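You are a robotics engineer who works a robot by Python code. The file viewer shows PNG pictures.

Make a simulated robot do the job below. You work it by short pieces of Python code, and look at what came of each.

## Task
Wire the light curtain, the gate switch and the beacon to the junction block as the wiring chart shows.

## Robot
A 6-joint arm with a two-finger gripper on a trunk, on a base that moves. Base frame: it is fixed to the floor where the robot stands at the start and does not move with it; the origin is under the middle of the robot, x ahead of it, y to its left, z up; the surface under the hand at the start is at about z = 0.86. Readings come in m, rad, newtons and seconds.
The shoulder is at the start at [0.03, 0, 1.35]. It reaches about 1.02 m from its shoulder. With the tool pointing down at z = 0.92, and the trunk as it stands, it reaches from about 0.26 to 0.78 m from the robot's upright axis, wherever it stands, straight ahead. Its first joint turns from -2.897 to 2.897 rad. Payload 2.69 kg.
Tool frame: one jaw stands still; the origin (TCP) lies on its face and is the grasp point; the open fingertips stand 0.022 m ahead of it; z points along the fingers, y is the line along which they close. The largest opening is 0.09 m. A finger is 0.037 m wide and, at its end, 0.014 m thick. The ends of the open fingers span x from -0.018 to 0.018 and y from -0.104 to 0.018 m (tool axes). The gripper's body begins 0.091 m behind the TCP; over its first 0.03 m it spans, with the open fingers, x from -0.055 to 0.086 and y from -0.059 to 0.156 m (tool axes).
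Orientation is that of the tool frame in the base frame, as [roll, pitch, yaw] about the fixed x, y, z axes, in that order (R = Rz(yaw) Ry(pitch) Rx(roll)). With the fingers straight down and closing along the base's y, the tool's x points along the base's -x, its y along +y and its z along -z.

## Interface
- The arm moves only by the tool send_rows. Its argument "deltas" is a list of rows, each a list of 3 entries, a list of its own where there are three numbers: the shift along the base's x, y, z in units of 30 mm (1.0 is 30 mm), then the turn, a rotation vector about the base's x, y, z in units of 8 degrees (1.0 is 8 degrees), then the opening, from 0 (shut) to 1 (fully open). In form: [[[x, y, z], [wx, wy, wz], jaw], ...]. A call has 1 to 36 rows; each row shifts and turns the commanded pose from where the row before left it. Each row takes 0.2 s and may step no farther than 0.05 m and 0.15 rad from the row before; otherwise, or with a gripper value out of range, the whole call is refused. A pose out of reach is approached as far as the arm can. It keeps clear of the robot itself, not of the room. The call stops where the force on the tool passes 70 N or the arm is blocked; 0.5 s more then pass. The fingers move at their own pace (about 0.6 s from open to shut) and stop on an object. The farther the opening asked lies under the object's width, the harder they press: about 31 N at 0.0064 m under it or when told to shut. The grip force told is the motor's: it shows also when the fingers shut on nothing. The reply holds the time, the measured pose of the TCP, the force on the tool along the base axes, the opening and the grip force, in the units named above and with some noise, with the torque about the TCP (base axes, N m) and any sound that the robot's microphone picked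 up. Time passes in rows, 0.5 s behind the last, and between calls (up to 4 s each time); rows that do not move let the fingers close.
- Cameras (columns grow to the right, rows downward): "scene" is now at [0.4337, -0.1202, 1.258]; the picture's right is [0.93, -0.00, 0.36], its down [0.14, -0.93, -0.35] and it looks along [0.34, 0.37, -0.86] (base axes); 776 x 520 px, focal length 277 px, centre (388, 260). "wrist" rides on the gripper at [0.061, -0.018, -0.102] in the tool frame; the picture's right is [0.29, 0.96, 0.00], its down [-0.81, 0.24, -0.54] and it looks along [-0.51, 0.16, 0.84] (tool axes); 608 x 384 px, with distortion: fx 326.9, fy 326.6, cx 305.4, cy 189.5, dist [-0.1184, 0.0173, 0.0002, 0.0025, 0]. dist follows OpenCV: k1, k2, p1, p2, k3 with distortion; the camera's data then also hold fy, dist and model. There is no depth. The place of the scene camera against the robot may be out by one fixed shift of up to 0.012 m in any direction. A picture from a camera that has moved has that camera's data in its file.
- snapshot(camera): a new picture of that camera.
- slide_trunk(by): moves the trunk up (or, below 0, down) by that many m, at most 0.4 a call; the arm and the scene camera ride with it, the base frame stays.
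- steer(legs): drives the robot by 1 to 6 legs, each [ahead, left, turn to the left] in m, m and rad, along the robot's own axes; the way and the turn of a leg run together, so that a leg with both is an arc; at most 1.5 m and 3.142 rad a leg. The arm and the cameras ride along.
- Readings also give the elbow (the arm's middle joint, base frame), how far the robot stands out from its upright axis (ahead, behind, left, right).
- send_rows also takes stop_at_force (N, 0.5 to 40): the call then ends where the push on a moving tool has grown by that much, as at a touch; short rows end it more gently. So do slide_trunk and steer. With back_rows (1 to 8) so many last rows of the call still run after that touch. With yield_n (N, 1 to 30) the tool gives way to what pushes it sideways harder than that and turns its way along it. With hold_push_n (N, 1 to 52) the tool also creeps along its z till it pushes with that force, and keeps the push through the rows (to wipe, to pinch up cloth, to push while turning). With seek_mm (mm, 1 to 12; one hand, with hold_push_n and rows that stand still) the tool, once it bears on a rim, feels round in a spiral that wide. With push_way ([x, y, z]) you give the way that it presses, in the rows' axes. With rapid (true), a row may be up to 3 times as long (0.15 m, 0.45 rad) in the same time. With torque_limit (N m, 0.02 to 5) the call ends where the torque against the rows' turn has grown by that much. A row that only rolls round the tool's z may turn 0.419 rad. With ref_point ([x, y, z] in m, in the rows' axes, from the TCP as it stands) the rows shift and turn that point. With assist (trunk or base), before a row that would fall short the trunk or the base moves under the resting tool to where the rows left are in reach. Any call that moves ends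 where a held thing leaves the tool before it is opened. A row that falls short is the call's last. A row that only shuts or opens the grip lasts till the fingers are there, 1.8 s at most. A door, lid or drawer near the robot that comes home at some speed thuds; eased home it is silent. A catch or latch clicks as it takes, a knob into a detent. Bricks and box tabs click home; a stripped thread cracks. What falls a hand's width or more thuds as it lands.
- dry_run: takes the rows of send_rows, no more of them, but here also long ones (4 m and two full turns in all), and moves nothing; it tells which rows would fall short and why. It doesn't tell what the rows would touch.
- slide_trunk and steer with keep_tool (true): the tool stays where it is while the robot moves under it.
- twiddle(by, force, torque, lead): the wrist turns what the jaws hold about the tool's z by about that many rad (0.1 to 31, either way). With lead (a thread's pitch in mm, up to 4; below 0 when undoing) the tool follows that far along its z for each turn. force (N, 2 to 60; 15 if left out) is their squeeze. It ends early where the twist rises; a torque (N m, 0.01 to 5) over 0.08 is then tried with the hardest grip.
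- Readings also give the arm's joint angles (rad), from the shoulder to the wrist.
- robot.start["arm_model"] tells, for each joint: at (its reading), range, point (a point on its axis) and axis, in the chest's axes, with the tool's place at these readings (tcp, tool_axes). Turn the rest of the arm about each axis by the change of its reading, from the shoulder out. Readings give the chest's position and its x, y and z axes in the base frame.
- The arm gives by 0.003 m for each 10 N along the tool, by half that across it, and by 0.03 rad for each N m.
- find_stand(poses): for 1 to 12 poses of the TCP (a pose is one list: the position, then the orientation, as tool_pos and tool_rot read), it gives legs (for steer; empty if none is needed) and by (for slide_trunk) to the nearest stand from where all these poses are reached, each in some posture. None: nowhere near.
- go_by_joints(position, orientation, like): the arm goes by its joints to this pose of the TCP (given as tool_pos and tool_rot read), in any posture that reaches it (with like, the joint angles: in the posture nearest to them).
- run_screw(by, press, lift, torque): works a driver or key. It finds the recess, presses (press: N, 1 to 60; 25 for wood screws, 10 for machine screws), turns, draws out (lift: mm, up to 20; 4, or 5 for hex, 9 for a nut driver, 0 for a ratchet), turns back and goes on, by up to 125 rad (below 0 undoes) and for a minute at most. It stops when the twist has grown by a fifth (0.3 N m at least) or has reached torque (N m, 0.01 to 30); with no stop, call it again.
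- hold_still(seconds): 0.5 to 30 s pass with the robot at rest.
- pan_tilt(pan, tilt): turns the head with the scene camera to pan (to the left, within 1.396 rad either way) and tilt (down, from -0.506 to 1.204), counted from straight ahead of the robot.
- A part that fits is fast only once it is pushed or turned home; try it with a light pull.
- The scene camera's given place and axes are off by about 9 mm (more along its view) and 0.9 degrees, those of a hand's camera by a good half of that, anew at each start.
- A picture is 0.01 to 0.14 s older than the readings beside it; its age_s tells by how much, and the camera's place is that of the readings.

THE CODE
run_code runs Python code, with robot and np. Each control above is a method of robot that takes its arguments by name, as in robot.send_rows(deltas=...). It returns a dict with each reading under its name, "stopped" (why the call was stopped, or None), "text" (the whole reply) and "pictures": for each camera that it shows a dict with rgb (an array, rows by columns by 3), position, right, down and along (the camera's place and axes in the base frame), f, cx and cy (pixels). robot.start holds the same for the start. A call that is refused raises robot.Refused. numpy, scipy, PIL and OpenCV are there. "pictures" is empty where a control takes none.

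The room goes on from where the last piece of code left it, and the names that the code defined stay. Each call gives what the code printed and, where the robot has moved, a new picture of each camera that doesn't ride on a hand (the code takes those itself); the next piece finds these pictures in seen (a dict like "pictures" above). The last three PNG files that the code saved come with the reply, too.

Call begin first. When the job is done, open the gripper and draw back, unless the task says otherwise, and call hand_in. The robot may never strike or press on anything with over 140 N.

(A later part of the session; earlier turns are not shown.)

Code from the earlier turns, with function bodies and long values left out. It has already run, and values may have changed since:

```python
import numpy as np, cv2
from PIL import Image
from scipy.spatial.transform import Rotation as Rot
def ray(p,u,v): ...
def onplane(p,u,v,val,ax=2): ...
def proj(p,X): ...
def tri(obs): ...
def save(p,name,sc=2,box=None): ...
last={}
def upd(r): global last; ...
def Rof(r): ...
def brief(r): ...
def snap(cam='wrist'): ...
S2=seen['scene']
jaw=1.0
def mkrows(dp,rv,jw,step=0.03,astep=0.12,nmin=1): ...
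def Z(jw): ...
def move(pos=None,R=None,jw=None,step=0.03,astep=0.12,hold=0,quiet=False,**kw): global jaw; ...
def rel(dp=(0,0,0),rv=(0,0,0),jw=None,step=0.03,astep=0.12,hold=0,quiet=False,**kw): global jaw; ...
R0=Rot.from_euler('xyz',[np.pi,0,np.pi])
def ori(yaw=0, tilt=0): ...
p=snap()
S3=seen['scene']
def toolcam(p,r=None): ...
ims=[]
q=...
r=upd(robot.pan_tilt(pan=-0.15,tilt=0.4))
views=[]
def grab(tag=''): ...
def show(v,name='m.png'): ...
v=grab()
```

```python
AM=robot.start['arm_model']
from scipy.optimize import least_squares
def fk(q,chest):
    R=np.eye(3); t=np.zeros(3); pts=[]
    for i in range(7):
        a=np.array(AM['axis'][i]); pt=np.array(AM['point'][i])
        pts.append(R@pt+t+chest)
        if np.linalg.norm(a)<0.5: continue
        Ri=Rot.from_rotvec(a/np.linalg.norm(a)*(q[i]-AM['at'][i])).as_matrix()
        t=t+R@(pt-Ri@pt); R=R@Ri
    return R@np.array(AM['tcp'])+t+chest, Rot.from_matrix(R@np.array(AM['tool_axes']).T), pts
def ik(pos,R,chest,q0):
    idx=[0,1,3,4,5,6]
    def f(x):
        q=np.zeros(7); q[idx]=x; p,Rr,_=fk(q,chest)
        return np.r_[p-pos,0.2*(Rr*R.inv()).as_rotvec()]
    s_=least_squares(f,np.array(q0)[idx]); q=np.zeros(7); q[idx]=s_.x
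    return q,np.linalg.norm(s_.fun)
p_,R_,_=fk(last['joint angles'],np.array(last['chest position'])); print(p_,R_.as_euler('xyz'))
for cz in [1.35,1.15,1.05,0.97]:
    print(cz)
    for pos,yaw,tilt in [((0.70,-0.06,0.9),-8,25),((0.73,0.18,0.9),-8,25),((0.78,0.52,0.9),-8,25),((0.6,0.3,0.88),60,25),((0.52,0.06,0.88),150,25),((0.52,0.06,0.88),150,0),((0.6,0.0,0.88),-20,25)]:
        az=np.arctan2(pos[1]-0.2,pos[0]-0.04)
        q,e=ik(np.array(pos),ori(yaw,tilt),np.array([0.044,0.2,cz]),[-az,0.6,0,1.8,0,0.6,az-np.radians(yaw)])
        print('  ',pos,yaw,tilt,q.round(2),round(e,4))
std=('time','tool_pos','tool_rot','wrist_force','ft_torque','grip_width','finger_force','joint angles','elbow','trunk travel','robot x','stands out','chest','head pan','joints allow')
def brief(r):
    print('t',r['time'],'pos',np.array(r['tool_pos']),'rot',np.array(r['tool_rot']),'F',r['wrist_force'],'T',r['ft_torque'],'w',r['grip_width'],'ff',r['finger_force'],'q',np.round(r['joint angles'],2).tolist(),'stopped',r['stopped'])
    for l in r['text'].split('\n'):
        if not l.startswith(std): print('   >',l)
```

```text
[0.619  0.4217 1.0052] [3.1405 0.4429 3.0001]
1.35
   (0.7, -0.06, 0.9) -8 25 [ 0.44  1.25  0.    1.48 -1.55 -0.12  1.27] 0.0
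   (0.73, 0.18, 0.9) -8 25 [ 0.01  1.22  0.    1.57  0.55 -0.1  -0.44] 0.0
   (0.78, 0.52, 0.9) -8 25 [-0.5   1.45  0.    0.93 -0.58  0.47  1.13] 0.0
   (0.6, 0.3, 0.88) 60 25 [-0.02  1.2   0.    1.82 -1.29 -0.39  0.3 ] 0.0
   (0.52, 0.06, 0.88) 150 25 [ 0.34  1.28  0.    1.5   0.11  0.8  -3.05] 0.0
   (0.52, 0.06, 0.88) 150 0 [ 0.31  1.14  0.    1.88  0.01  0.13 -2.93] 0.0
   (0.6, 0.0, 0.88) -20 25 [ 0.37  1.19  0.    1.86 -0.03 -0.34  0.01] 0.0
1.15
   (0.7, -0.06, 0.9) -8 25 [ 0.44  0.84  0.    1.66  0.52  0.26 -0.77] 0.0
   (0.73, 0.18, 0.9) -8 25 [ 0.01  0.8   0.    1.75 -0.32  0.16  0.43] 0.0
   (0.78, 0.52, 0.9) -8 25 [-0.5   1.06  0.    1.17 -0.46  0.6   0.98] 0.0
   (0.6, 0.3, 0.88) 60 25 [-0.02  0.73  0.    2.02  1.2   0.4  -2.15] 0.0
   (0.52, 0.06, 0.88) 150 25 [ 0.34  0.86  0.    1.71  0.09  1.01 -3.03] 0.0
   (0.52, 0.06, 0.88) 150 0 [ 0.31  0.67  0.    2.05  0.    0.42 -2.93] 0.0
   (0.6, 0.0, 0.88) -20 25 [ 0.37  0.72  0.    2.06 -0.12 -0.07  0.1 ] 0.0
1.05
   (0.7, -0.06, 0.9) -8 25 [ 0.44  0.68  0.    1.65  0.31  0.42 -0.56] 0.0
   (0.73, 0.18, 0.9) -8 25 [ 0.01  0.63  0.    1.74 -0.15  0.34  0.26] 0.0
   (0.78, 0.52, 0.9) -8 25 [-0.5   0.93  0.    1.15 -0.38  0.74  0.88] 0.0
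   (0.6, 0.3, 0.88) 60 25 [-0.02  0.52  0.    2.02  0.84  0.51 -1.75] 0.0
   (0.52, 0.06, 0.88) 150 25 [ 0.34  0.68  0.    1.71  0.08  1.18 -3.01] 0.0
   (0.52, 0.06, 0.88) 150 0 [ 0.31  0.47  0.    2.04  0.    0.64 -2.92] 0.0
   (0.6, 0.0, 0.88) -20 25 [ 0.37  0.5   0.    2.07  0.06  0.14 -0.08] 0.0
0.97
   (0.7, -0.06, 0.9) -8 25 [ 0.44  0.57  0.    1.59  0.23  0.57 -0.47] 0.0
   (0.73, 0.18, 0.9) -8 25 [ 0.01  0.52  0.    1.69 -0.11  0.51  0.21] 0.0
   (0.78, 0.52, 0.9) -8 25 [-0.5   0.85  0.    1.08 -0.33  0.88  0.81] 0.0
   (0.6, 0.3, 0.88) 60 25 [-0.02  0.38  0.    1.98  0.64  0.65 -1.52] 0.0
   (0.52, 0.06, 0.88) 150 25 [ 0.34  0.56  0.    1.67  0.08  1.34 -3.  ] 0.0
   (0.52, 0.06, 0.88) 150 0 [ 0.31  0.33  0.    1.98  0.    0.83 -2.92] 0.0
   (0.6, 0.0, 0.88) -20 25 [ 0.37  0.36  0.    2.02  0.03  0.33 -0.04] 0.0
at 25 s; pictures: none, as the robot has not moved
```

```python
ch=np.array(last['chest position']); q0=np.array(last['joint angles'])
tgt=np.array([0.52,0.30,1.10])
q1,e=ik(tgt,R0,ch,[-0.2,0.6,0,2.1,0,0.4,0.2]); print(q1,e)
for a in np.linspace(0,1,6):
    p_,R_,_=fk(q0+(q1-q0)*a,ch); print(p_,R_.as_euler('xyz'))
r=upd(robot.go_by_joints(position=tgt.tolist(),orientation=[np.pi,0,np.pi],like=q1.tolist())); brief(r)
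r=upd(robot.slide_trunk(by=-0.35,keep_tool=True)); brief(r); print(r['text'])
```

```text
[-0.2093  0.6103  0.      2.0952  0.0044  0.438   0.2053] 4.343473274336314e-14
[0.619  0.4217 1.0052] [3.1405 0.4429 3.0001]
[0.6175 0.424  1.0271] [3.032  0.3946 3.0213]
[0.6025 0.4149 1.0466] [2.9759 0.3124 3.0583]
[0.5781 0.3916 1.064 ] [2.9755 0.2095 3.1004]
[0.5491 0.353  1.0809] [3.0309 0.0998 3.1327]
[0.52 0.3  1.1 ] [ 3.1416  0.     -3.1416]
t 27.6 pos [0.5201 0.3001 1.1002] rot [ 3.138  0.001 -3.136] F [-0.4, -0.8, -0.5] T [0.01, 0.02, 0.0] w 0.0902 ff 0.1 q [-0.22, 0.6, 0.0, 2.1, 0.0, 0.44, 0.21] stopped None
t 33.1 pos [0.5188 0.3002 1.1   ] rot [-3.14   0.    -3.138] F [0.2, -0.2, 0.5] T [-0.01, 0.04, 0.01] w 0.0902 ff 0.0 q [-0.22, 0.12, 0.0, 1.72, -0.0, 1.3, 0.22] stopped None
time: 33.1
tool_pos: [0.5188, 0.3002, 1.1]
tool_rot: [-3.14, 0.0, -3.138]
wrist_force: [0.2, -0.2, 0.5]
ft_torque: [-0.01, 0.04, 0.01]
grip_width: 0.0902
finger_force: 0.0
joint angles: [-0.22, 0.117, 0.0, 1.721, -0.002, 1.302, 0.216]
elbow: [0.1575, 0.2204, 1.4012]
trunk travel left (down, up): [-0.069, 0.471]
robot x, y, heading: [0.0434, 0.1991, 0.001]
stands out: [0.538, 0.27, 0.27, 0.27]
chest position: [0.0422, 0.2011, 1.0027]
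chest axes: [[1.0, -0.0004, -0.0022], [0.0004, 1.0, -0.0004], [0.0022, 0.0004, 1.0]]
head pan, tilt: [-0.152, 0.4]
at 33 s; pictures: scene
```

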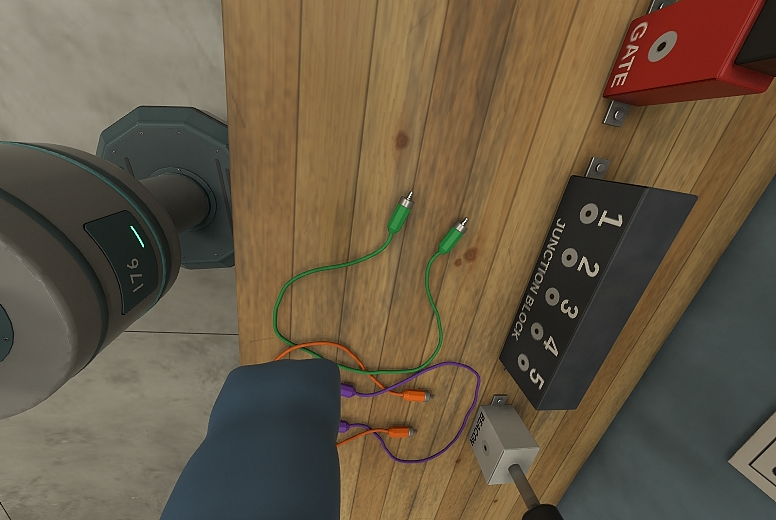

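```python
v=grab()
for pos,yaw,tilt in [((0.58,0.42,1.0),-8,25),((0.62,0.30,0.97),-8,25),((0.60,0.20,0.97),-8,35),((0.60,0.10,0.98),-8,20),((0.57,-0.02,0.97),-8,25),((0.55,-0.10,1.0),10,15),((0.52,0.05,1.0),40,10),((0.52,0.15,1.03),-45,10),((0.55,0.22,0.98),30,0),((0.58,0.33,1.0),-35,15)]:
    move(pos,ori(yaw,tilt),step=0.04); v=grab()
for v in views:
    a=toolcam(v['s'],v['r']); b=toolcam(v['w'],v['r']); print(a[0],a[3],b[0],b[3],v['r']['head pan, tilt'])
def mosaic(ims,nc,name,sc=1):
    ims=[cv2.resize(i,None,fx=sc,fy=sc,interpolation=cv2.INTER_AREA if sc<1 else cv2.INTER_CUBIC) for i in ims]
    while len(ims)%nc: ims.append(np.zeros_like(ims[0]))
    Image.fromarray(np.vstack([np.hstack(ims[i:i+nc]) for i in range(0,len(ims),nc)])).save(name)
mosaic([v['s']['rgb'] for v in views[5:]],3,'a.png',0.7)
mosaic([v['w']['rgb'] for v in views[5:]],3,'b.png',0.9)
```

```text
t 35.1 pos [0.5789 0.4205 1.0018] rot [3.14  0.432 2.995] F [0.6, -0.2, -0.6] T [0.01, 0.01, 0.0] w 0.0902 ff 0.0 q [-0.52, 0.24, 0.0, 1.9, -0.42, 0.69, 0.95] stopped None
t 37.3 pos [0.6209 0.3009 0.9693] rot [-3.14   0.436  3.008] F [0.6, -0.3, 0.1] T [-0.01, -0.05, 0.0] w 0.0902 ff 0.0 q [-0.25, 0.26, 0.0, 1.97, -0.32, 0.52, 0.63] stopped None
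t 38.9 pos [0.5999 0.1993 0.9696] rot [3.135 0.61  3.001] F [-0.4, 0.0, 0.2] T [-0.02, 0.01, -0.01] w 0.0902 ff 0.0 q [-0.04, 0.14, 0.0, 2.2, -0.48, 0.22, 0.61] stopped None
t 40.5 pos [0.5992 0.1004 0.9804] rot [-3.14   0.355  2.998] F [-0.1, 0.4, -0.2] T [-0.01, 0.02, 0.03] w 0.0902 ff 0.1 q [0.19, 0.22, 0.0, 1.97, 0.02, 0.59, -0.07] stopped None
t 42.9 pos [ 0.5685 -0.0198  0.9692] rot [-3.141  0.432  3.005] F [0.2, -0.5, 0.2] T [-0.02, -0.02, -0.03] w 0.0902 ff 0.0 q [0.48, 0.23, 0.0, 2.02, 0.3, 0.5, -0.57] stopped None
t 44.5 pos [ 0.5512 -0.102   1.0006] rot [ 3.138  0.271 -2.969] F [0.0, -0.2, -0.2] T [0.01, -0.02, 0.0] w 0.0902 ff 0.1 q [0.64, 0.34, 0.0, 1.73, 0.25, 0.91, -0.96] stopped None
t 46.5 pos [0.5196 0.051  0.999 ] rot [-3.14   0.17  -2.445] F [-0.2, -0.7, -0.3] T [0.01, 0.0, -0.01] w 0.0902 ff 0.0 q [0.39, 0.18, 0.0, 1.93, 0.18, 0.96, -1.19] stopped None
t 50.7 pos [0.5198 0.1489 1.0317] rot [-3.135  0.173  2.364] F [0.8, 0.5, -0.4] T [-0.01, -0.01, -0.01] w 0.0902 ff 0.1 q [0.05, 0.07, 0.0, 1.97, -0.15, 0.97, 0.8] stopped None
t 53.9 pos [0.5497 0.2208 0.9803] rot [ 3.136 -0.002 -2.613] F [0.1, 0.6, 0.5] T [-0.02, -0.03, -0.01] w 0.0902 ff 0.0 q [-0.04, 0.25, 0.0, 1.88, 0.0, 1.01, -0.49] stopped None
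t 57.3 pos [0.578  0.3304 0.9994] rot [-3.137  0.258  2.528] F [-0.1, -0.3, 0.1] T [-0.03, 0.02, -0.04] w 0.0902 ff 0.1 q [-0.35, 0.26, 0.0, 1.83, -0.27, 0.92, 1.11] stopped None
[-0.0176  0.0674 -0.0483] [-0.1388 -0.3905  0.91  ] [ 0.061  -0.0184 -0.102 ] [-0.5134  0.1533  0.8443] [-0.152, 0.4]
[-0.0172  0.0672 -0.0477] [-0.1382 -0.3906  0.9101] [ 0.0605 -0.0197 -0.1005] [-0.5123  0.1524  0.8452] [-0.152, 0.4]
[-0.018   0.0677 -0.0499] [-0.1389 -0.3884  0.9109] [ 0.0611 -0.0193 -0.1026] [-0.5137  0.1546  0.8439] [-0.152, 0.4]
[-0.0173  0.0683 -0.0487] [-0.1395 -0.3908  0.9098] [ 0.062  -0.018  -0.1024] [-0.5151  0.1514  0.8436] [-0.152, 0.4]
[-0.0168  0.0683 -0.0496] [-0.1382 -0.3901  0.9103] [ 0.062  -0.0173 -0.1028] [-0.5132  0.1546  0.8442] [-0.152, 0.4]
[-0.0184  0.0681 -0.0481] [-0.1401 -0.3895  0.9103] [ 0.0603 -0.0177 -0.1012] [-0.5137  0.1533  0.8443] [-0.152, 0.4]
[-0.0178  0.068  -0.0484] [-0.14   -0.3899  0.9103] [ 0.0622 -0.0187 -0.1019] [-0.5146  0.1532  0.8436] [-0.152, 0.4]
[-0.0171  0.0686 -0.0492] [-0.1392 -0.3925  0.9092] [ 0.0624 -0.0164 -0.1022] [-0.514   0.152   0.8441] [-0.152, 0.4]
[-0.0182  0.0677 -0.0473] [-0.1392 -0.3911  0.9097] [ 0.059  -0.0179 -0.1007] [-0.5143  0.1523  0.844 ] [-0.152, 0.4]
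[-0.0172  0.0681 -0.0481] [-0.1398 -0.3902  0.91  ] [ 0.0614 -0.0173 -0.1015] [-0.5142  0.1535  0.8438] [-0.152, 0.4]
[-0.0175  0.0693 -0.0484] [-0.1381 -0.3903  0.9103] [ 0.0608 -0.0176 -0.102 ] [-0.514   0.1547  0.8437] [-0.152, 0.4]
[-0.0184  0.0676 -0.0485] [-0.1378 -0.39    0.9104] [ 0.0607 -0.0193 -0.1032] [-0.5124  0.1539  0.8448] [-0.152, 0.4]
[-0.0169  0.0682 -0.0487] [-0.1391 -0.39    0.9103] [ 0.0608 -0.0179 -0.0998] [-0.5131  0.1535  0.8444] [-0.152, 0.4]
[-0.0172  0.068  -0.0489] [-0.1384 -0.3902  0.9103] [ 0.0612 -0.0178 -0.1036] [-0.5115  0.1547  0.8452] [-0.152, 0.4]
[-0.0188  0.069  -0.0487] [-0.1384 -0.391   0.91  ] [ 0.0601 -0.0172 -0.1017] [-0.5142  0.1527  0.844 ] [-0.152, 0.4]
at 58 s; pictures: scene, a.png, b.png
```

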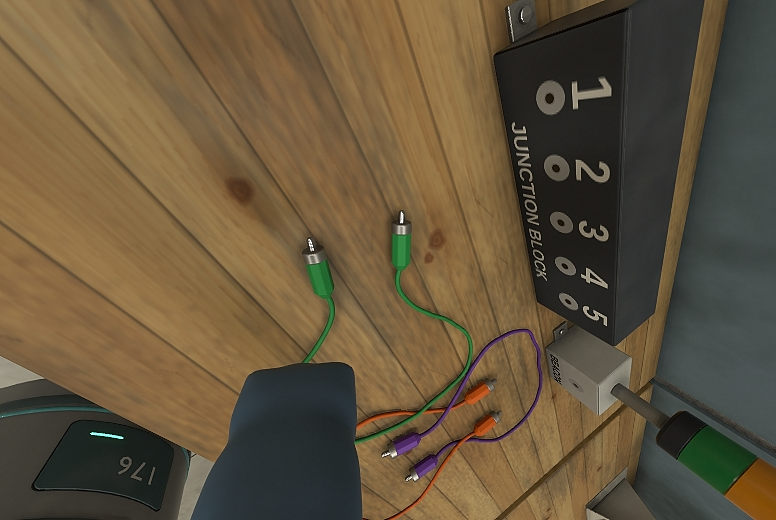

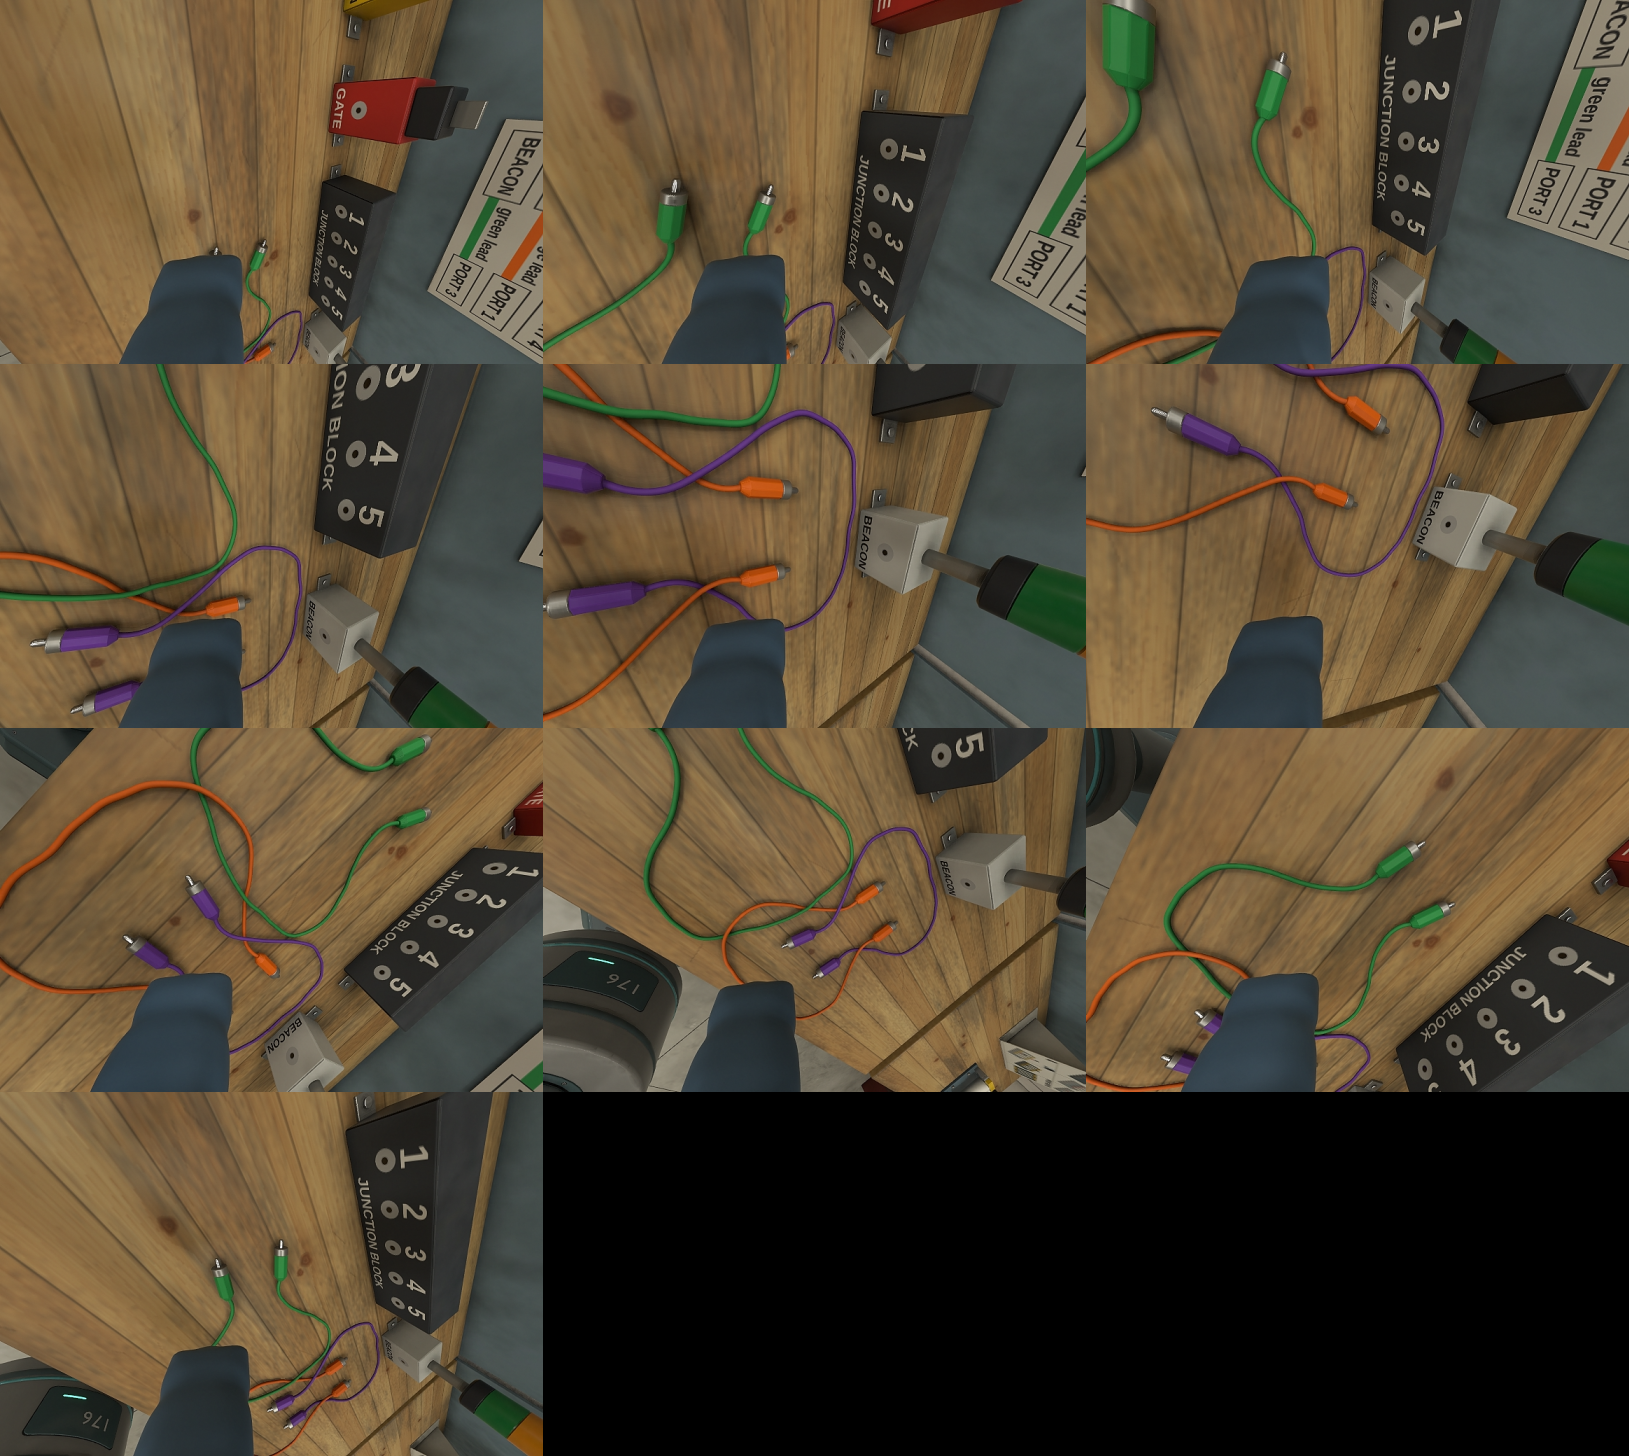

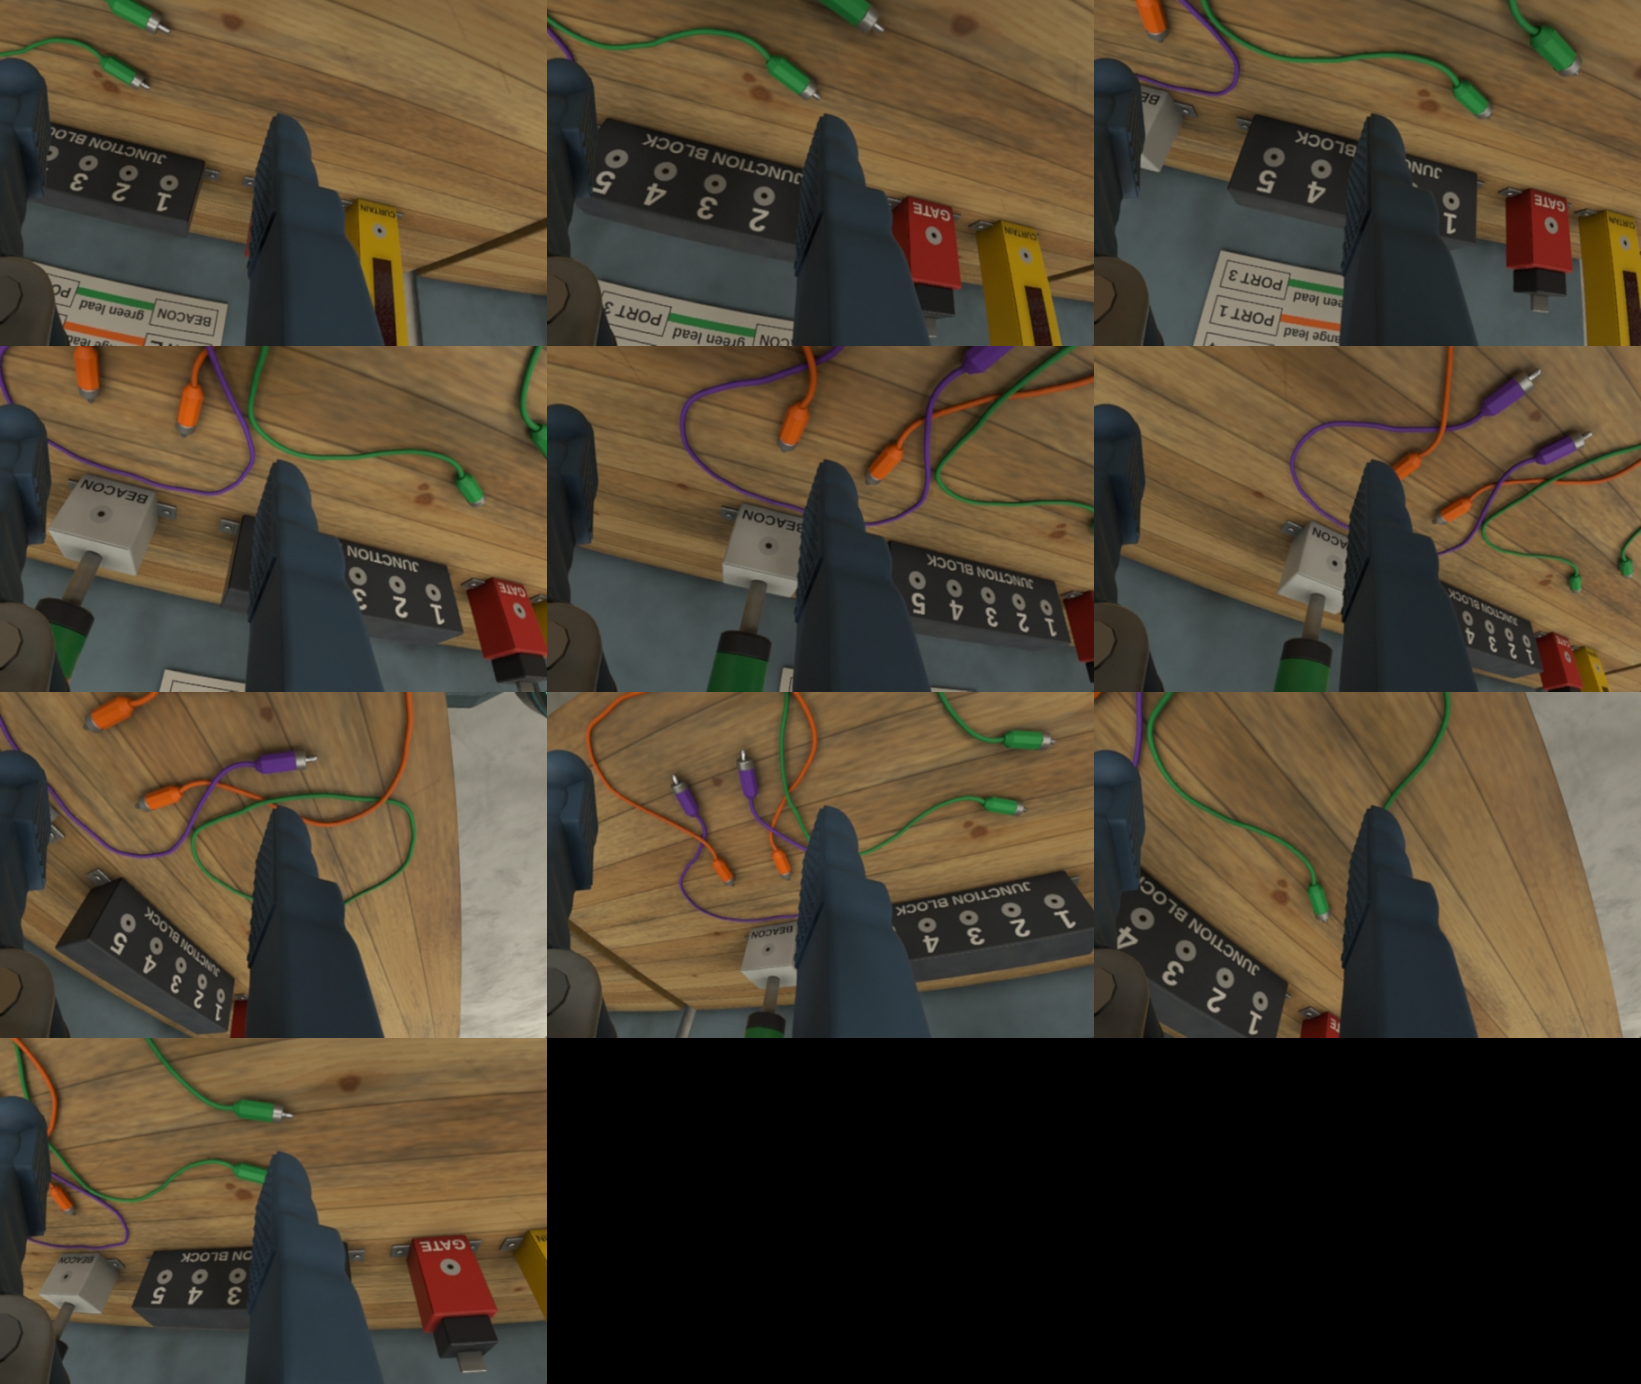

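```python
import time
cal=dict(s=dict(dw=np.zeros(3),dc=np.zeros(3),dr=np.zeros(3)),w=dict(dw=np.zeros(3),dc=np.zeros(3),dr=np.zeros(3)))
def Rc(p):
    M=np.stack([p['right'],p['down'],p['along']],1); U,_,Vt=np.linalg.svd(M); return U@Vt
def C(p,cal_=None):
    c=(cal_ or cal)['w' if 'dist' in p else 's']
    M=Rc(p); q=dict(p)
    q['position']=p['position']+c['dw']+M@c['dc']
    M=M@Rot.from_rotvec(c['dr']).as_matrix()
    q['right'],q['down'],q['along']=M[:,0],M[:,1],M[:,2]
    return q
X0,Y0,RES=0.36,-0.25,0.0005
NX,NY=900,1700
def rectify(p,z=0.86):
    gx,gy=np.meshgrid(X0+RES*np.arange(NX),Y0+RES*np.arange(NY))
    P=np.stack([gx.ravel(),gy.ravel(),np.full(gx.size,z)],1)
    d=(P-p['position']); dep=d@p['along']; dist=np.linalg.norm(d,axis=1)
    uv=proj(p,P).reshape(NY,NX,2).astype(np.float32)
    h,w=p['rgb'].shape[:2]
    ok=((dep/dist>0.45)&(dist<0.42)).reshape(NY,NX)&(uv[...,0]>3)&(uv[...,0]<w-4)&(uv[...,1]>3)&(uv[...,1]<h-4)
    im=cv2.remap(p['rgb'],uv[...,0],uv[...,1],cv2.INTER_CUBIC); im[~ok]=0
    return im,ok,uv
t0=time.time()
imgs=[(i,k) for i in range(len(views)) for k in 'sw']
feat={}
sift=cv2.SIFT_create(contrastThreshold=0.008,edgeThreshold=12)
for i,k in imgs:
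    p=views[i][k]; im,ok,uv=rectify(p)
    hsv=cv2.cvtColor(im,cv2.COLOR_RGB2HSV)
    wood=(hsv[...,0]>8)&(hsv[...,0]<24)&(hsv[...,1]>70)&(hsv[...,1]<190)&ok
    wood=cv2.erode(cv2.morphologyEx(wood.astype(np.uint8),cv2.MORPH_CLOSE,np.ones((3,3))),np.ones((13,13)))
    g=cv2.cvtColor(im,cv2.COLOR_RGB2GRAY)
    kp,de=sift.detectAndCompute(g,wood)
    xy=np.array([k_.pt for k_ in kp])
    pix=np.stack([cv2.remap(uv[...,j],xy[:,0:1].astype(np.float32),xy[:,1:2].astype(np.float32),cv2.INTER_LINEAR)[:,0] for j in (0,1)],1)
    feat[(i,k)]=(xy,de,pix)
print(time.time()-t0,[len(f[0]) for f in feat.values()])
M_=[]
bf=cv2.BFMatcher()
for a in range(len(imgs)):
    for b in range(a+1,len(imgs)):
        fa,fb=feat[imgs[a]],feat[imgs[b]]
        ms=[m for m,n in bf.knnMatch(fa[1],fb[1],k=2) if m.distance<0.8*n.distance and np.linalg.norm(fa[0][m.queryIdx]-fb[0][m.trainIdx])<70]
        if len(ms)<10: continue
        A=np.array([fa[0][m.queryIdx] for m in ms]);B=np.array([fb[0][m.trainIdx] for m in ms])
        H,inl=cv2.findHomography(A,B,cv2.RANSAC,2.0)
        if H is None or inl.sum()<10: continue
        ms=[m for m,j in zip(ms,inl[:,0]) if j]
        M_.append((imgs[a],imgs[b],np.array([fa[2][m.queryIdx] for m in ms]),np.array([fb[2][m.trainIdx] for m in ms])))
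print(len(M_),sum(len(m[2]) for m in M_),time.time()-t0)
from collections import Counter
print(Counter(m[0][1]+m[1][1] for m in M_))
```

```text
code11:19: RuntimeWarning: overflow encountered in cast
  uv=proj(p,P).reshape(NY,NX,2).astype(np.float32)
38.115665912628174 [4007, 578, 3076, 742, 3076, 794, 2424, 760, 4775, 596, 2977, 868, 1741, 759, 1474, 659, 1703, 716, 1860, 689, 2708, 760, 3895, 714, 3839, 989, 3751, 825, 3351, 971]
395 45882 91.64472007751465
Counter({'sw': 112, 'ss': 99, 'ww': 95, 'ws': 89})
at 58 s; pictures: none, as the robot has not moved
```

```python
def norm_xy(p,pix):
    if 'dist' in p:
        K=np.array([[p['f'],0,p['cx']],[0,p['fy'],p['cy']],[0,0,1]])
        xy=cv2.undistortPointsIter(pix.reshape(-1,1,2).astype(float),K,np.array(p['dist']),None,None,(3,50,1e-9))[:,0]
    else: xy=(pix-[p['cx'],p['cy']])/p['f']
    return np.c_[xy,np.ones(len(xy))]
rng=np.random.default_rng(0)
MM=[]
for a,b,A,B in M_:
    j=rng.permutation(len(A))[:25]
    MM.append((a,b,norm_xy(views[a[0]][a[1]],A[j]),norm_xy(views[b[0]][b[1]],B[j])))
base={im:(views[im[0]][im[1]]['position'],Rc(views[im[0]][im[1]])) for im in imgs}
def poses(x,pv=False):
    out={}
    for n,im in enumerate(imgs):
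        o=0 if im[1]=='s' else 9
        p0,M=base[im]
        pos=p0+x[o:o+3]+M@x[o+3:o+6]; Mx=M@Rot.from_rotvec(x[o+6:o+9]).as_matrix()
        if pv:
            e=x[21+6*n:27+6*n]; pos=pos+e[:3]; Mx=Rot.from_rotvec(e[3:]).as_matrix()@Mx
        out[im]=(pos,Mx)
    return out
def resid(x,pv=False,raw=False):
    P=poses(x,pv); n=np.array([-x[19],-x[20],1.0]); c=np.array([0.6,0.2,0.86+x[18]])
    out=[]
    for a,b,A,B in MM:
        def hit(im,A):
            o,M=P[im]; d=A@M.T; t=((c-o)@n)/(d@n); return o+d*t[:,None]
        out.append((hit(a,A)-hit(b,B))[:,:2].ravel()/0.0005)
    out=np.concatenate(out)
    if raw: return out
    pri=[x[0:3]/0.01,x[3:6]/0.01,x[9:12]/0.0002*3,x[12:15]/0.01,x[19:21]/0.002]
    if pv:
        e=x[21:].reshape(-1,6); pri+=[5*(e[:,:3]/0.0006).ravel(),5*(e[:,3:]/0.001).ravel()]
    return np.concatenate([out]+pri)
t0=time.time()
sol=least_squares(resid,np.zeros(21),loss='soft_l1',x_scale=0.001,max_nfev=20)
x=sol.x; print(x[:18].reshape(6,3),x[18:],np.median(np.abs(resid(x,raw=True)))*0.5,'mm',time.time()-t0)
sol2=least_squares(resid,np.r_[x,np.zeros(6*len(imgs))],args=(True,),loss='soft_l1',x_scale=0.001,max_nfev=6)
x2=sol2.x; print(x2[:18].reshape(6,3),x2[18:21],np.median(np.abs(resid(x2,True,True)))*0.5,'mm',time.time()-t0)
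print((x2[21:].reshape(-1,12)*1000).round(1))
```

```text
[[ 0.0053  0.0067 -0.0023]
 [ 0.0003 -0.0032 -0.0072]
 [-0.0105  0.0054 -0.0046]
 [-0.     -0.      0.    ]
 [ 0.0054 -0.0013 -0.0034]
 [-0.0056  0.0061  0.0025]] [-0.0019  0.0021 -0.0009] 0.4892915306144163 mm 5.298409700393677
[[ 0.0056  0.0061 -0.0023]
 [ 0.0003 -0.003  -0.0072]
 [-0.0104  0.0058 -0.005 ]
 [-0.      0.0002 -0.    ]
 [ 0.0044 -0.0011 -0.0035]
 [-0.0055  0.0055  0.0034]] [-0.0017  0.0012 -0.0007] 0.19121186880335928 mm 22.416545629501343
[[ 0.1 -0.2  0.  -0.1  0.   0.   0.4 -0.4 -0.4 -0.3 -0.1 -0.1]
 [ 0.  -0.   0.1 -0.  -0.1  0.  -0.6  1.1  0.5  0.8  0.1 -0.2]
 [-0.   0.   0.1 -0.1 -0.   0.1  0.3  0.7  0.5  0.2 -0.3  0.3]
 [-0.2  0.1 -0.   0.  -0.  -0.1  0.1  0.6 -0.3  0.6  0.  -0.2]
 [-0.  -0.1 -0.1 -0.   0.  -0.   0.3 -1.  -0.1 -0.4 -0.1 -0. ]
 [-0.2  0.  -0.1 -0.   0.  -0.  -0.3 -0.1  0.2 -0.3 -0.1  0.1]
 [-0.  -0.  -0.1  0.1 -0.1  0.1  1.   0.3  0.2 -0.2 -0.3  0.4]
 [-0.   0.1  0.1 -0.  -0.   0.1 -0.2 -1.1  0.7  0.3 -0.1 -0.7]
 [ 0.   0.1  0.1  0.  -0.1  0.1 -1.3 -0.1 -0.5  0.6  0.3 -0.6]
 [ 0.2  0.   0.1  0.  -0.1  0.  -0.  -0.8 -0.2 -1.  -0.1  0.4]
 [ 0.1  0.   0.1  0.1 -0.1  0.1 -0.2  0.4 -0.8  0.1  0.4 -0.3]
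 [ 0.  -0.2 -0.1 -0.3  0.   0.1  0.1  0.8 -1.3 -0.1  0.3  0.2]
 [ 0.2 -0.1 -0.   0.1 -0.2 -0.  -0.4  0.5  2.1 -0.1 -0.2  0.2]
 [-0.1 -0.2 -0.1 -0.2  0.1  0.1  0.6 -0.5 -1.3 -0.4 -0.1 -0.1]
 [-0.  -0.  -0.   0.  -0.1 -0.1  0.2  0.   0.3 -0.   0.   0.2]]
at 58 s; pictures: none, as the robot has not moved
```

```python
def meanT(k):
    ps=[v['R'].inv().apply(v[k]['position']-v['pos']) for v in views[:15]]
    Rs=Rot.from_matrix([v['R'].inv().as_matrix()@Rc(v[k]) for v in views[:15]]).mean()
    return np.mean(ps,0),Rs
TS=meanT('s'); TW=meanT('w')
def toolpose(sc):
    R=Rot.from_matrix(Rc(sc))*TS[1].inv(); return sc['position']-R.apply(TS[0]),R
def fixview(v):
    v['P'],v['Q']=toolpose(v['s'])
    w=dict(v['w']); w['position']=v['P']+v['Q'].apply(TW[0]); M=(v['Q']*TW[1]).as_matrix()
    w['right'],w['down'],w['along']=M[:,0],M[:,1],M[:,2]; v['w2']=w
for v in views: fixview(v); print((v['P']-v['pos'])*1000,(v['Q']*v['R'].inv()).as_rotvec()*1000)
base={im:((views[im[0]]['s']['position'],Rc(views[im[0]]['s'])) if im[1]=='s' else (views[im[0]]['w2']['position'],Rc(views[im[0]]['w2']))) for im in imgs}
sol=least_squares(resid,x,loss='soft_l1',x_scale=0.001,max_nfev=20)
x=sol.x; print(x[:18].reshape(6,3),x[18:],np.median(np.abs(resid(x,raw=True)))*0.5,'mm')
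cal=dict(s=dict(dw=x[0:3],dc=x[3:6],dr=x[6:9]),w=dict(dw=x[9:12],dc=x[12:15],dr=x[15:18]))
def finish(v):
    fixview(v); v['S']=C(v['s']); v['W']=C(v['w2']); return v
for v in views: finish(v)
ZT=0.86+x[18]
obs=dict(p1=[(14,'S',550,97),(4,'S',589,214),(3,'S',459,317)],p2=[(14,'S',556,167),(4,'S',569,257),(3,'S',454,357)],p3=[(14,'S',561,222),(4,'S',552,296),(3,'S',449,391)],p4=[(14,'S',565,266),(4,'S',537,331),(3,'S',445,421)],p5=[(14,'S',568,301),(4,'S',523,362),(3,'S',442,447)],
 bea=[(14,'S',575,385),(4,'S',486,448),(1,'S',478,338)],gate=[(4,'S',662,46),(3,'S',480,165)],cur=[(3,'W',436,243),(2,'W',555.6,304),(6,'W',(1026-547)/0.9,255/0.9)])
SK={}
for n,o in obs.items():
    SK[n],e=tri([(views[i][k],u,v_) for i,k,u,v_ in o]); print(n,SK[n],np.array(e)*1000)
```

```text
[ 0.006  -0.6783 -0.2881] [-0.1931  0.005  -0.2349]
[-0.3076 -0.8546 -0.8739] [-0.3369  0.9887  0.2709]
[-0.0022 -0.265   1.2582] [ 2.3056 -0.4475 -0.1305]
[-0.3227  0.2603  0.0216] [-0.3147 -0.871  -0.5592]
[-0.8236  0.1861  1.0445] [ 0.2441  0.7418 -0.1758]
[ 0.9573 -0.0915 -0.1624] [ 0.8179 -1.5444  0.1911]
[ 0.255  -0.1435 -0.0855] [ 0.2844 -1.2064  0.3323]
[-0.8572  0.5273  0.2497] [-1.0156 -0.8498 -2.5116]
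[ 0.9135 -0.5626 -0.9463] [-1.1743  0.192   0.3333]
[-0.1654  0.0412 -0.6587] [ 0.1892 -1.174  -0.3391]
[-0.3551  1.1528 -0.1874] [ 0.0967  0.7815 -0.1607]
[0.9311 0.1141 0.0475] [-0.8899  1.2831  0.724 ]
[-0.3874  0.5355 -0.0325] [0.1592 0.1603 1.0508]
[-0.266  -0.3222  0.3669] [-0.6358  0.9684  1.3523]
[1.3418 0.0803 0.4954] [-0.2122  0.699  -0.4414]
[[ 0.0056  0.0064 -0.0007]
 [ 0.0004 -0.0031 -0.0073]
 [-0.0104  0.005  -0.0044]
 [-0.     -0.      0.    ]
 [ 0.005   0.0005 -0.0046]
 [-0.0042  0.0053  0.0044]] [ 0.      0.0001 -0.0001] 0.18567077700720747 mm
p1 [0.7943 0.3105 0.9041] [0.3798 0.315  0.412 ]
p2 [0.7842 0.2629 0.9063] [0.3927 0.3985 0.2211]
p3 [0.7768 0.2134 0.9061] [0.2319 0.1638 0.0706]
p4 [0.7696 0.1635 0.9059] [0.2423 0.0959 0.1556]
p5 [0.7633 0.1131 0.9048] [0.3939 0.5356 0.7763]
bea [ 0.737  -0.0554  0.9051] [0.827  0.7217 0.3296]
gate [0.8148 0.4546 0.9049] [0.0196 0.0196]
cur [0.8361 0.5927 0.9048] [0.3231 0.7199 0.9939]
at 58 s; pictures: none, as the robot has not moved
```

```python
YAW=-8.7
def frame(yaw):
    a=np.radians(yaw); return np.array([np.cos(a),np.sin(a),0]),np.array([-np.sin(a),np.cos(a),0])
N,T=frame(YAW); UP=np.array([0,0,1.])
def patch(p,c,ex,ey,half=(0.015,0.015),res=0.0002):
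    a=np.arange(-half[0],half[0]+1e-9,res); b=np.arange(-half[1],half[1]+1e-9,res)
    gx,gy=np.meshgrid(a,b); P=c+gx.reshape(-1,1)*ex+gy.reshape(-1,1)*ey
    uv=np.clip(proj(p,P),-1e4,1e4).reshape(gx.shape+(2,)).astype(np.float32)
    return cv2.remap(p['rgb'],uv[...,0],uv[...,1],cv2.INTER_CUBIC)
def ringfind(p,c):
    im=patch(p,c,-T,-UP); g=cv2.cvtColor(im,cv2.COLOR_RGB2GRAY).astype(np.float32)
    b=im[...,2].astype(np.float32)
    yy,xx=np.mgrid[-55:56,-55:56]*0.2; rr=np.hypot(xx,yy)
    tpl=np.where(rr<2.8,0.,np.where(rr<9,1.,0.)).astype(np.float32)
    if np.median(b[:8,:8])>70: # light housing: use the hole only
        tpl=np.where(rr<2.8,0.,1.).astype(np.float32)
    tpl=cv2.GaussianBlur(tpl,(0,0),2)
    m=cv2.matchTemplate(b,tpl,cv2.TM_CCOEFF_NORMED); _,sc,_,(i,j)=cv2.minMaxLoc(m)
    X=c-T*(i-20)*0.0002-UP*(j-20)*0.0002
    return X,sc,im
rowsim=[]
for n in SK:
    ob=[];ims=[]
    for i,v in enumerate(views):
        for k in 'SW':
            p=v[k]; uv=proj(p,SK[n])[0]; d=SK[n]-p['position']; h,w=p['rgb'].shape[:2]
            if d@p['along']<0.5*np.linalg.norm(d) or not(15<uv[0]<w-15 and 15<uv[1]<h-15): continue
            X,sc,im=ringfind(p,SK[n])
            if sc>0.72: ob.append((p,*proj(p,X)[0])); ims.append((np.linalg.norm(d),im))
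    X,e=tri(ob); ob=[o for o,e_ in zip(ob,e) if e_<0.001]; X,e=tri(ob)
    print(n,len(ob),X,'n',round(X@N,4),'t',round(X@T,4),'err',np.round(np.mean(e)*1000,2)); SK[n]=X
    ims=[i for _,i in sorted(ims,key=lambda a:a[0])][:6]; ims+= [np.zeros_like(ims[0])]*(6-len(ims)); rowsim+=ims
mosaic(rowsim,6,'a.png')
im=[patch(views[i]['S'],SK['p3']+UP*0.0,-T,-UP,(0.16,0.06),0.0003) for i in (14,7,13)]
mosaic(im,1,'b.png')
```

```text
p1 4 [0.7926 0.3107 0.9053] n 0.7365 t 0.427 err 0.08
p2 5 [0.7851 0.2615 0.9052] n 0.7365 t 0.3772 err 0.13
p3 4 [0.7773 0.212  0.9054] n 0.7363 t 0.3272 err 0.19
p4 2 [0.7696 0.1623 0.9054] n 0.7362 t 0.2769 err 0.01
p5 1 [0.2575 0.0892 1.2943] n 0.2411 t 0.1271 err 0.0
bea 20 [ 0.7361 -0.0546  0.9051] n 0.7359 t 0.0573 err 0.15
gate 8 [0.815  0.4545 0.9051] n 0.7368 t 0.5725 err 0.14
cur 9 [0.8361 0.5927 0.9053] n 0.7369 t 0.7124 err 0.16
at 58 s; pictures: a.png, b.png
```

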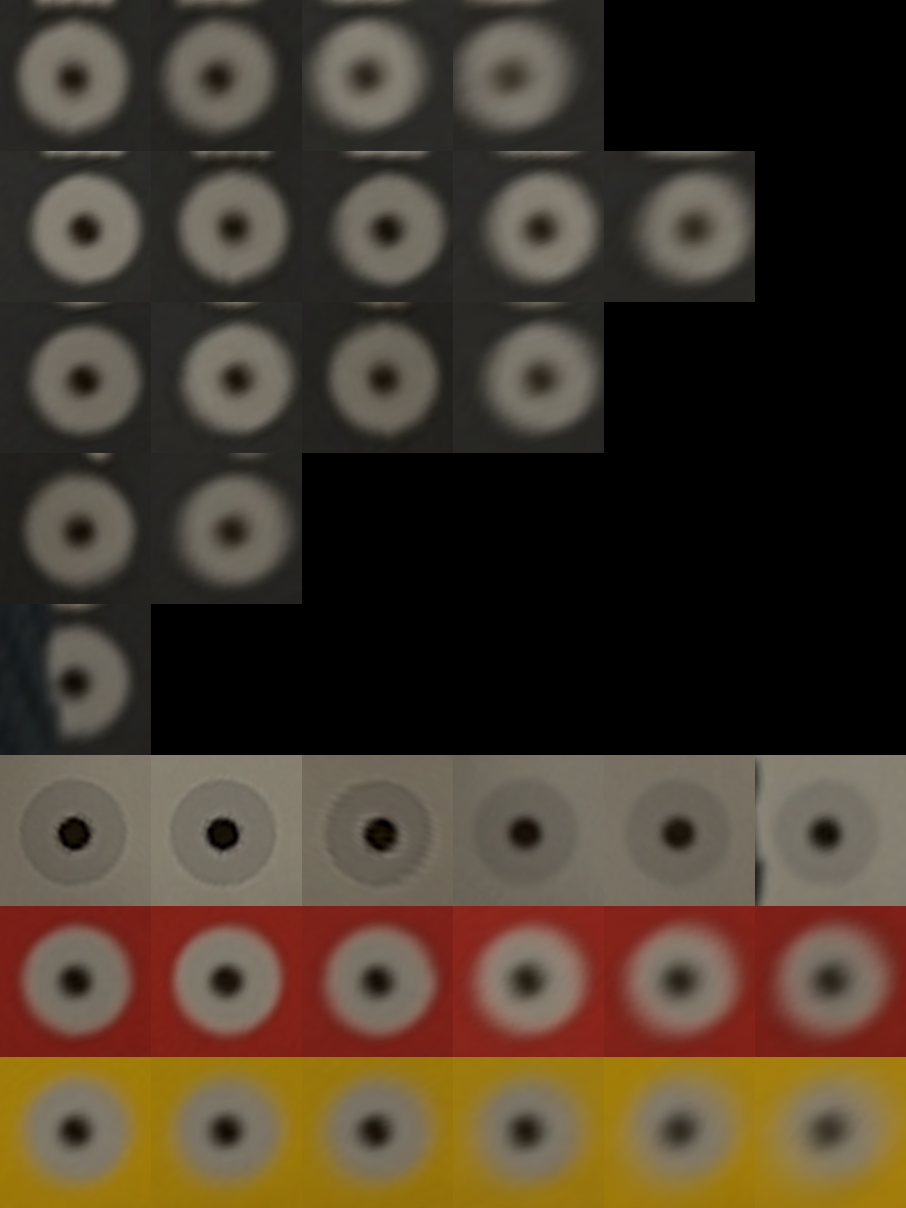

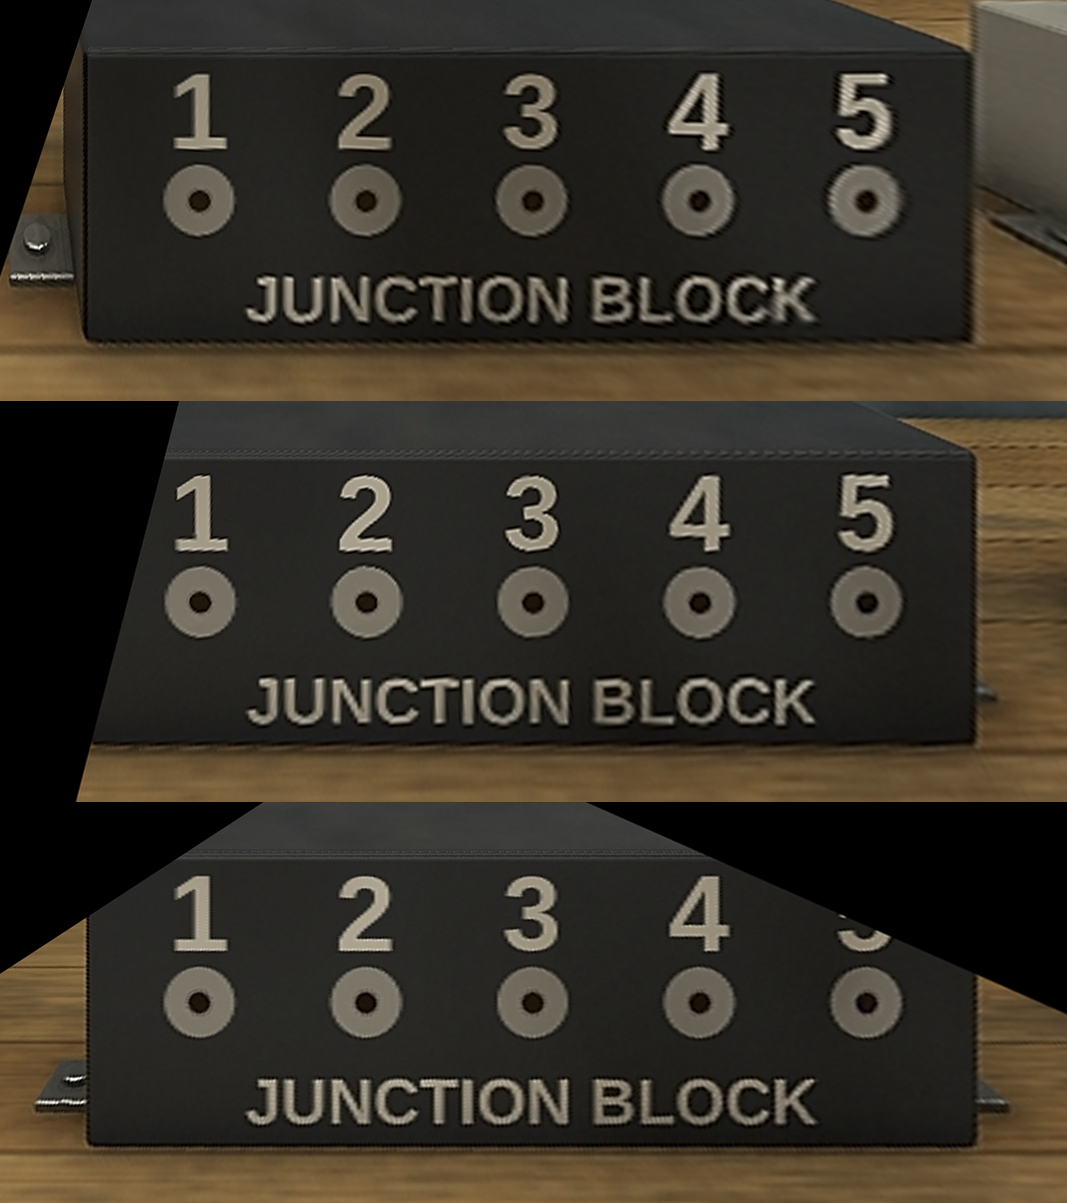

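```python
SK['p5']=SK['p4']-0.05*T
YAW=-8.78; N,T=frame(YAW)
EX=np.array([1.,0,0]);EY=np.array([0,1.,0])
def topmap(ps,z=0.863,xr=(0.36,0.86),yr=(-0.22,0.66),res=0.0006,name='t.png',grid=True,mask=True):
    # picture: up = +x, left = +y
    ys=np.arange(yr[1],yr[0],-res); xs=np.arange(xr[1],xr[0],-res)
    gy,gx=np.meshgrid(ys,xs); P=np.stack([gx.ravel(),gy.ravel(),np.full(gx.size,z)],1)
    best=np.full(gx.shape,-1.); out=np.zeros(gx.shape+(3,),np.uint8)
    for p in ps:
        d=P-p['position']; dist=np.linalg.norm(d,axis=1); dep=d@p['along']
        uv=np.clip(proj(p,P),-1e4,1e4).reshape(gx.shape+(2,)).astype(np.float32); h,w=p['rgb'].shape[:2]
        ok=(dep/dist>0.4).reshape(gx.shape)&(uv[...,0]>1)&(uv[...,0]<w-2)&(uv[...,1]>1)&(uv[...,1]<h-2)
        if mask:
            if 'dist' in p: ok&=~((uv[...,0]>265)&(uv[...,0]<440)&(uv[...,1]>120))&~(uv[...,0]<65)
            else: ok&=~((uv[...,0]>125)&(uv[...,0]<372)&(uv[...,1]>345))
        sc=np.where(ok,(-d[:,2]/dist**2.5).reshape(gx.shape),-1)
        im=cv2.remap(p['rgb'],uv[...,0],uv[...,1],cv2.INTER_CUBIC); m=sc>best; out[m]=im[m]; best[m]=sc[m]
    if grid:
        g=0.05 if xr[1]-xr[0]>0.2 else 0.01
        for xv in np.arange(np.ceil(xr[0]/g)*g,xr[1],g):
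            j=int(round((xr[1]-xv)/res)); cv2.line(out,(0,j),(12,j),(255,255,255),1); cv2.putText(out,'%.2f'%xv,(14,j+4),0,0.4,(255,255,255),1)
            for yv in np.arange(np.ceil(yr[0]/g)*g,yr[1],g):
                i=int(round((yr[1]-yv)/res)); cv2.circle(out,(i,j),1,(255,255,255),-1)
        for yv in np.arange(np.ceil(yr[0]/g)*g,yr[1],g):
            i=int(round((yr[1]-yv)/res)); cv2.putText(out,'%.2f'%yv,(i-14,12),0,0.4,(255,255,255),1)
    if name: Image.fromarray(out).save(name)
    return out
topmap([views[i]['S'] for i in (0,1,2,4,3)],name='a.png')
ims=[topmap([views[i]['S']],z=0.869,xr=(0.55,0.71),yr=(0.23,0.37),res=0.00025,name=None) for i in (6,7,13,14)]
mosaic(ims,4,'b.png')
```

```text
at 58 s; pictures: a.png
```

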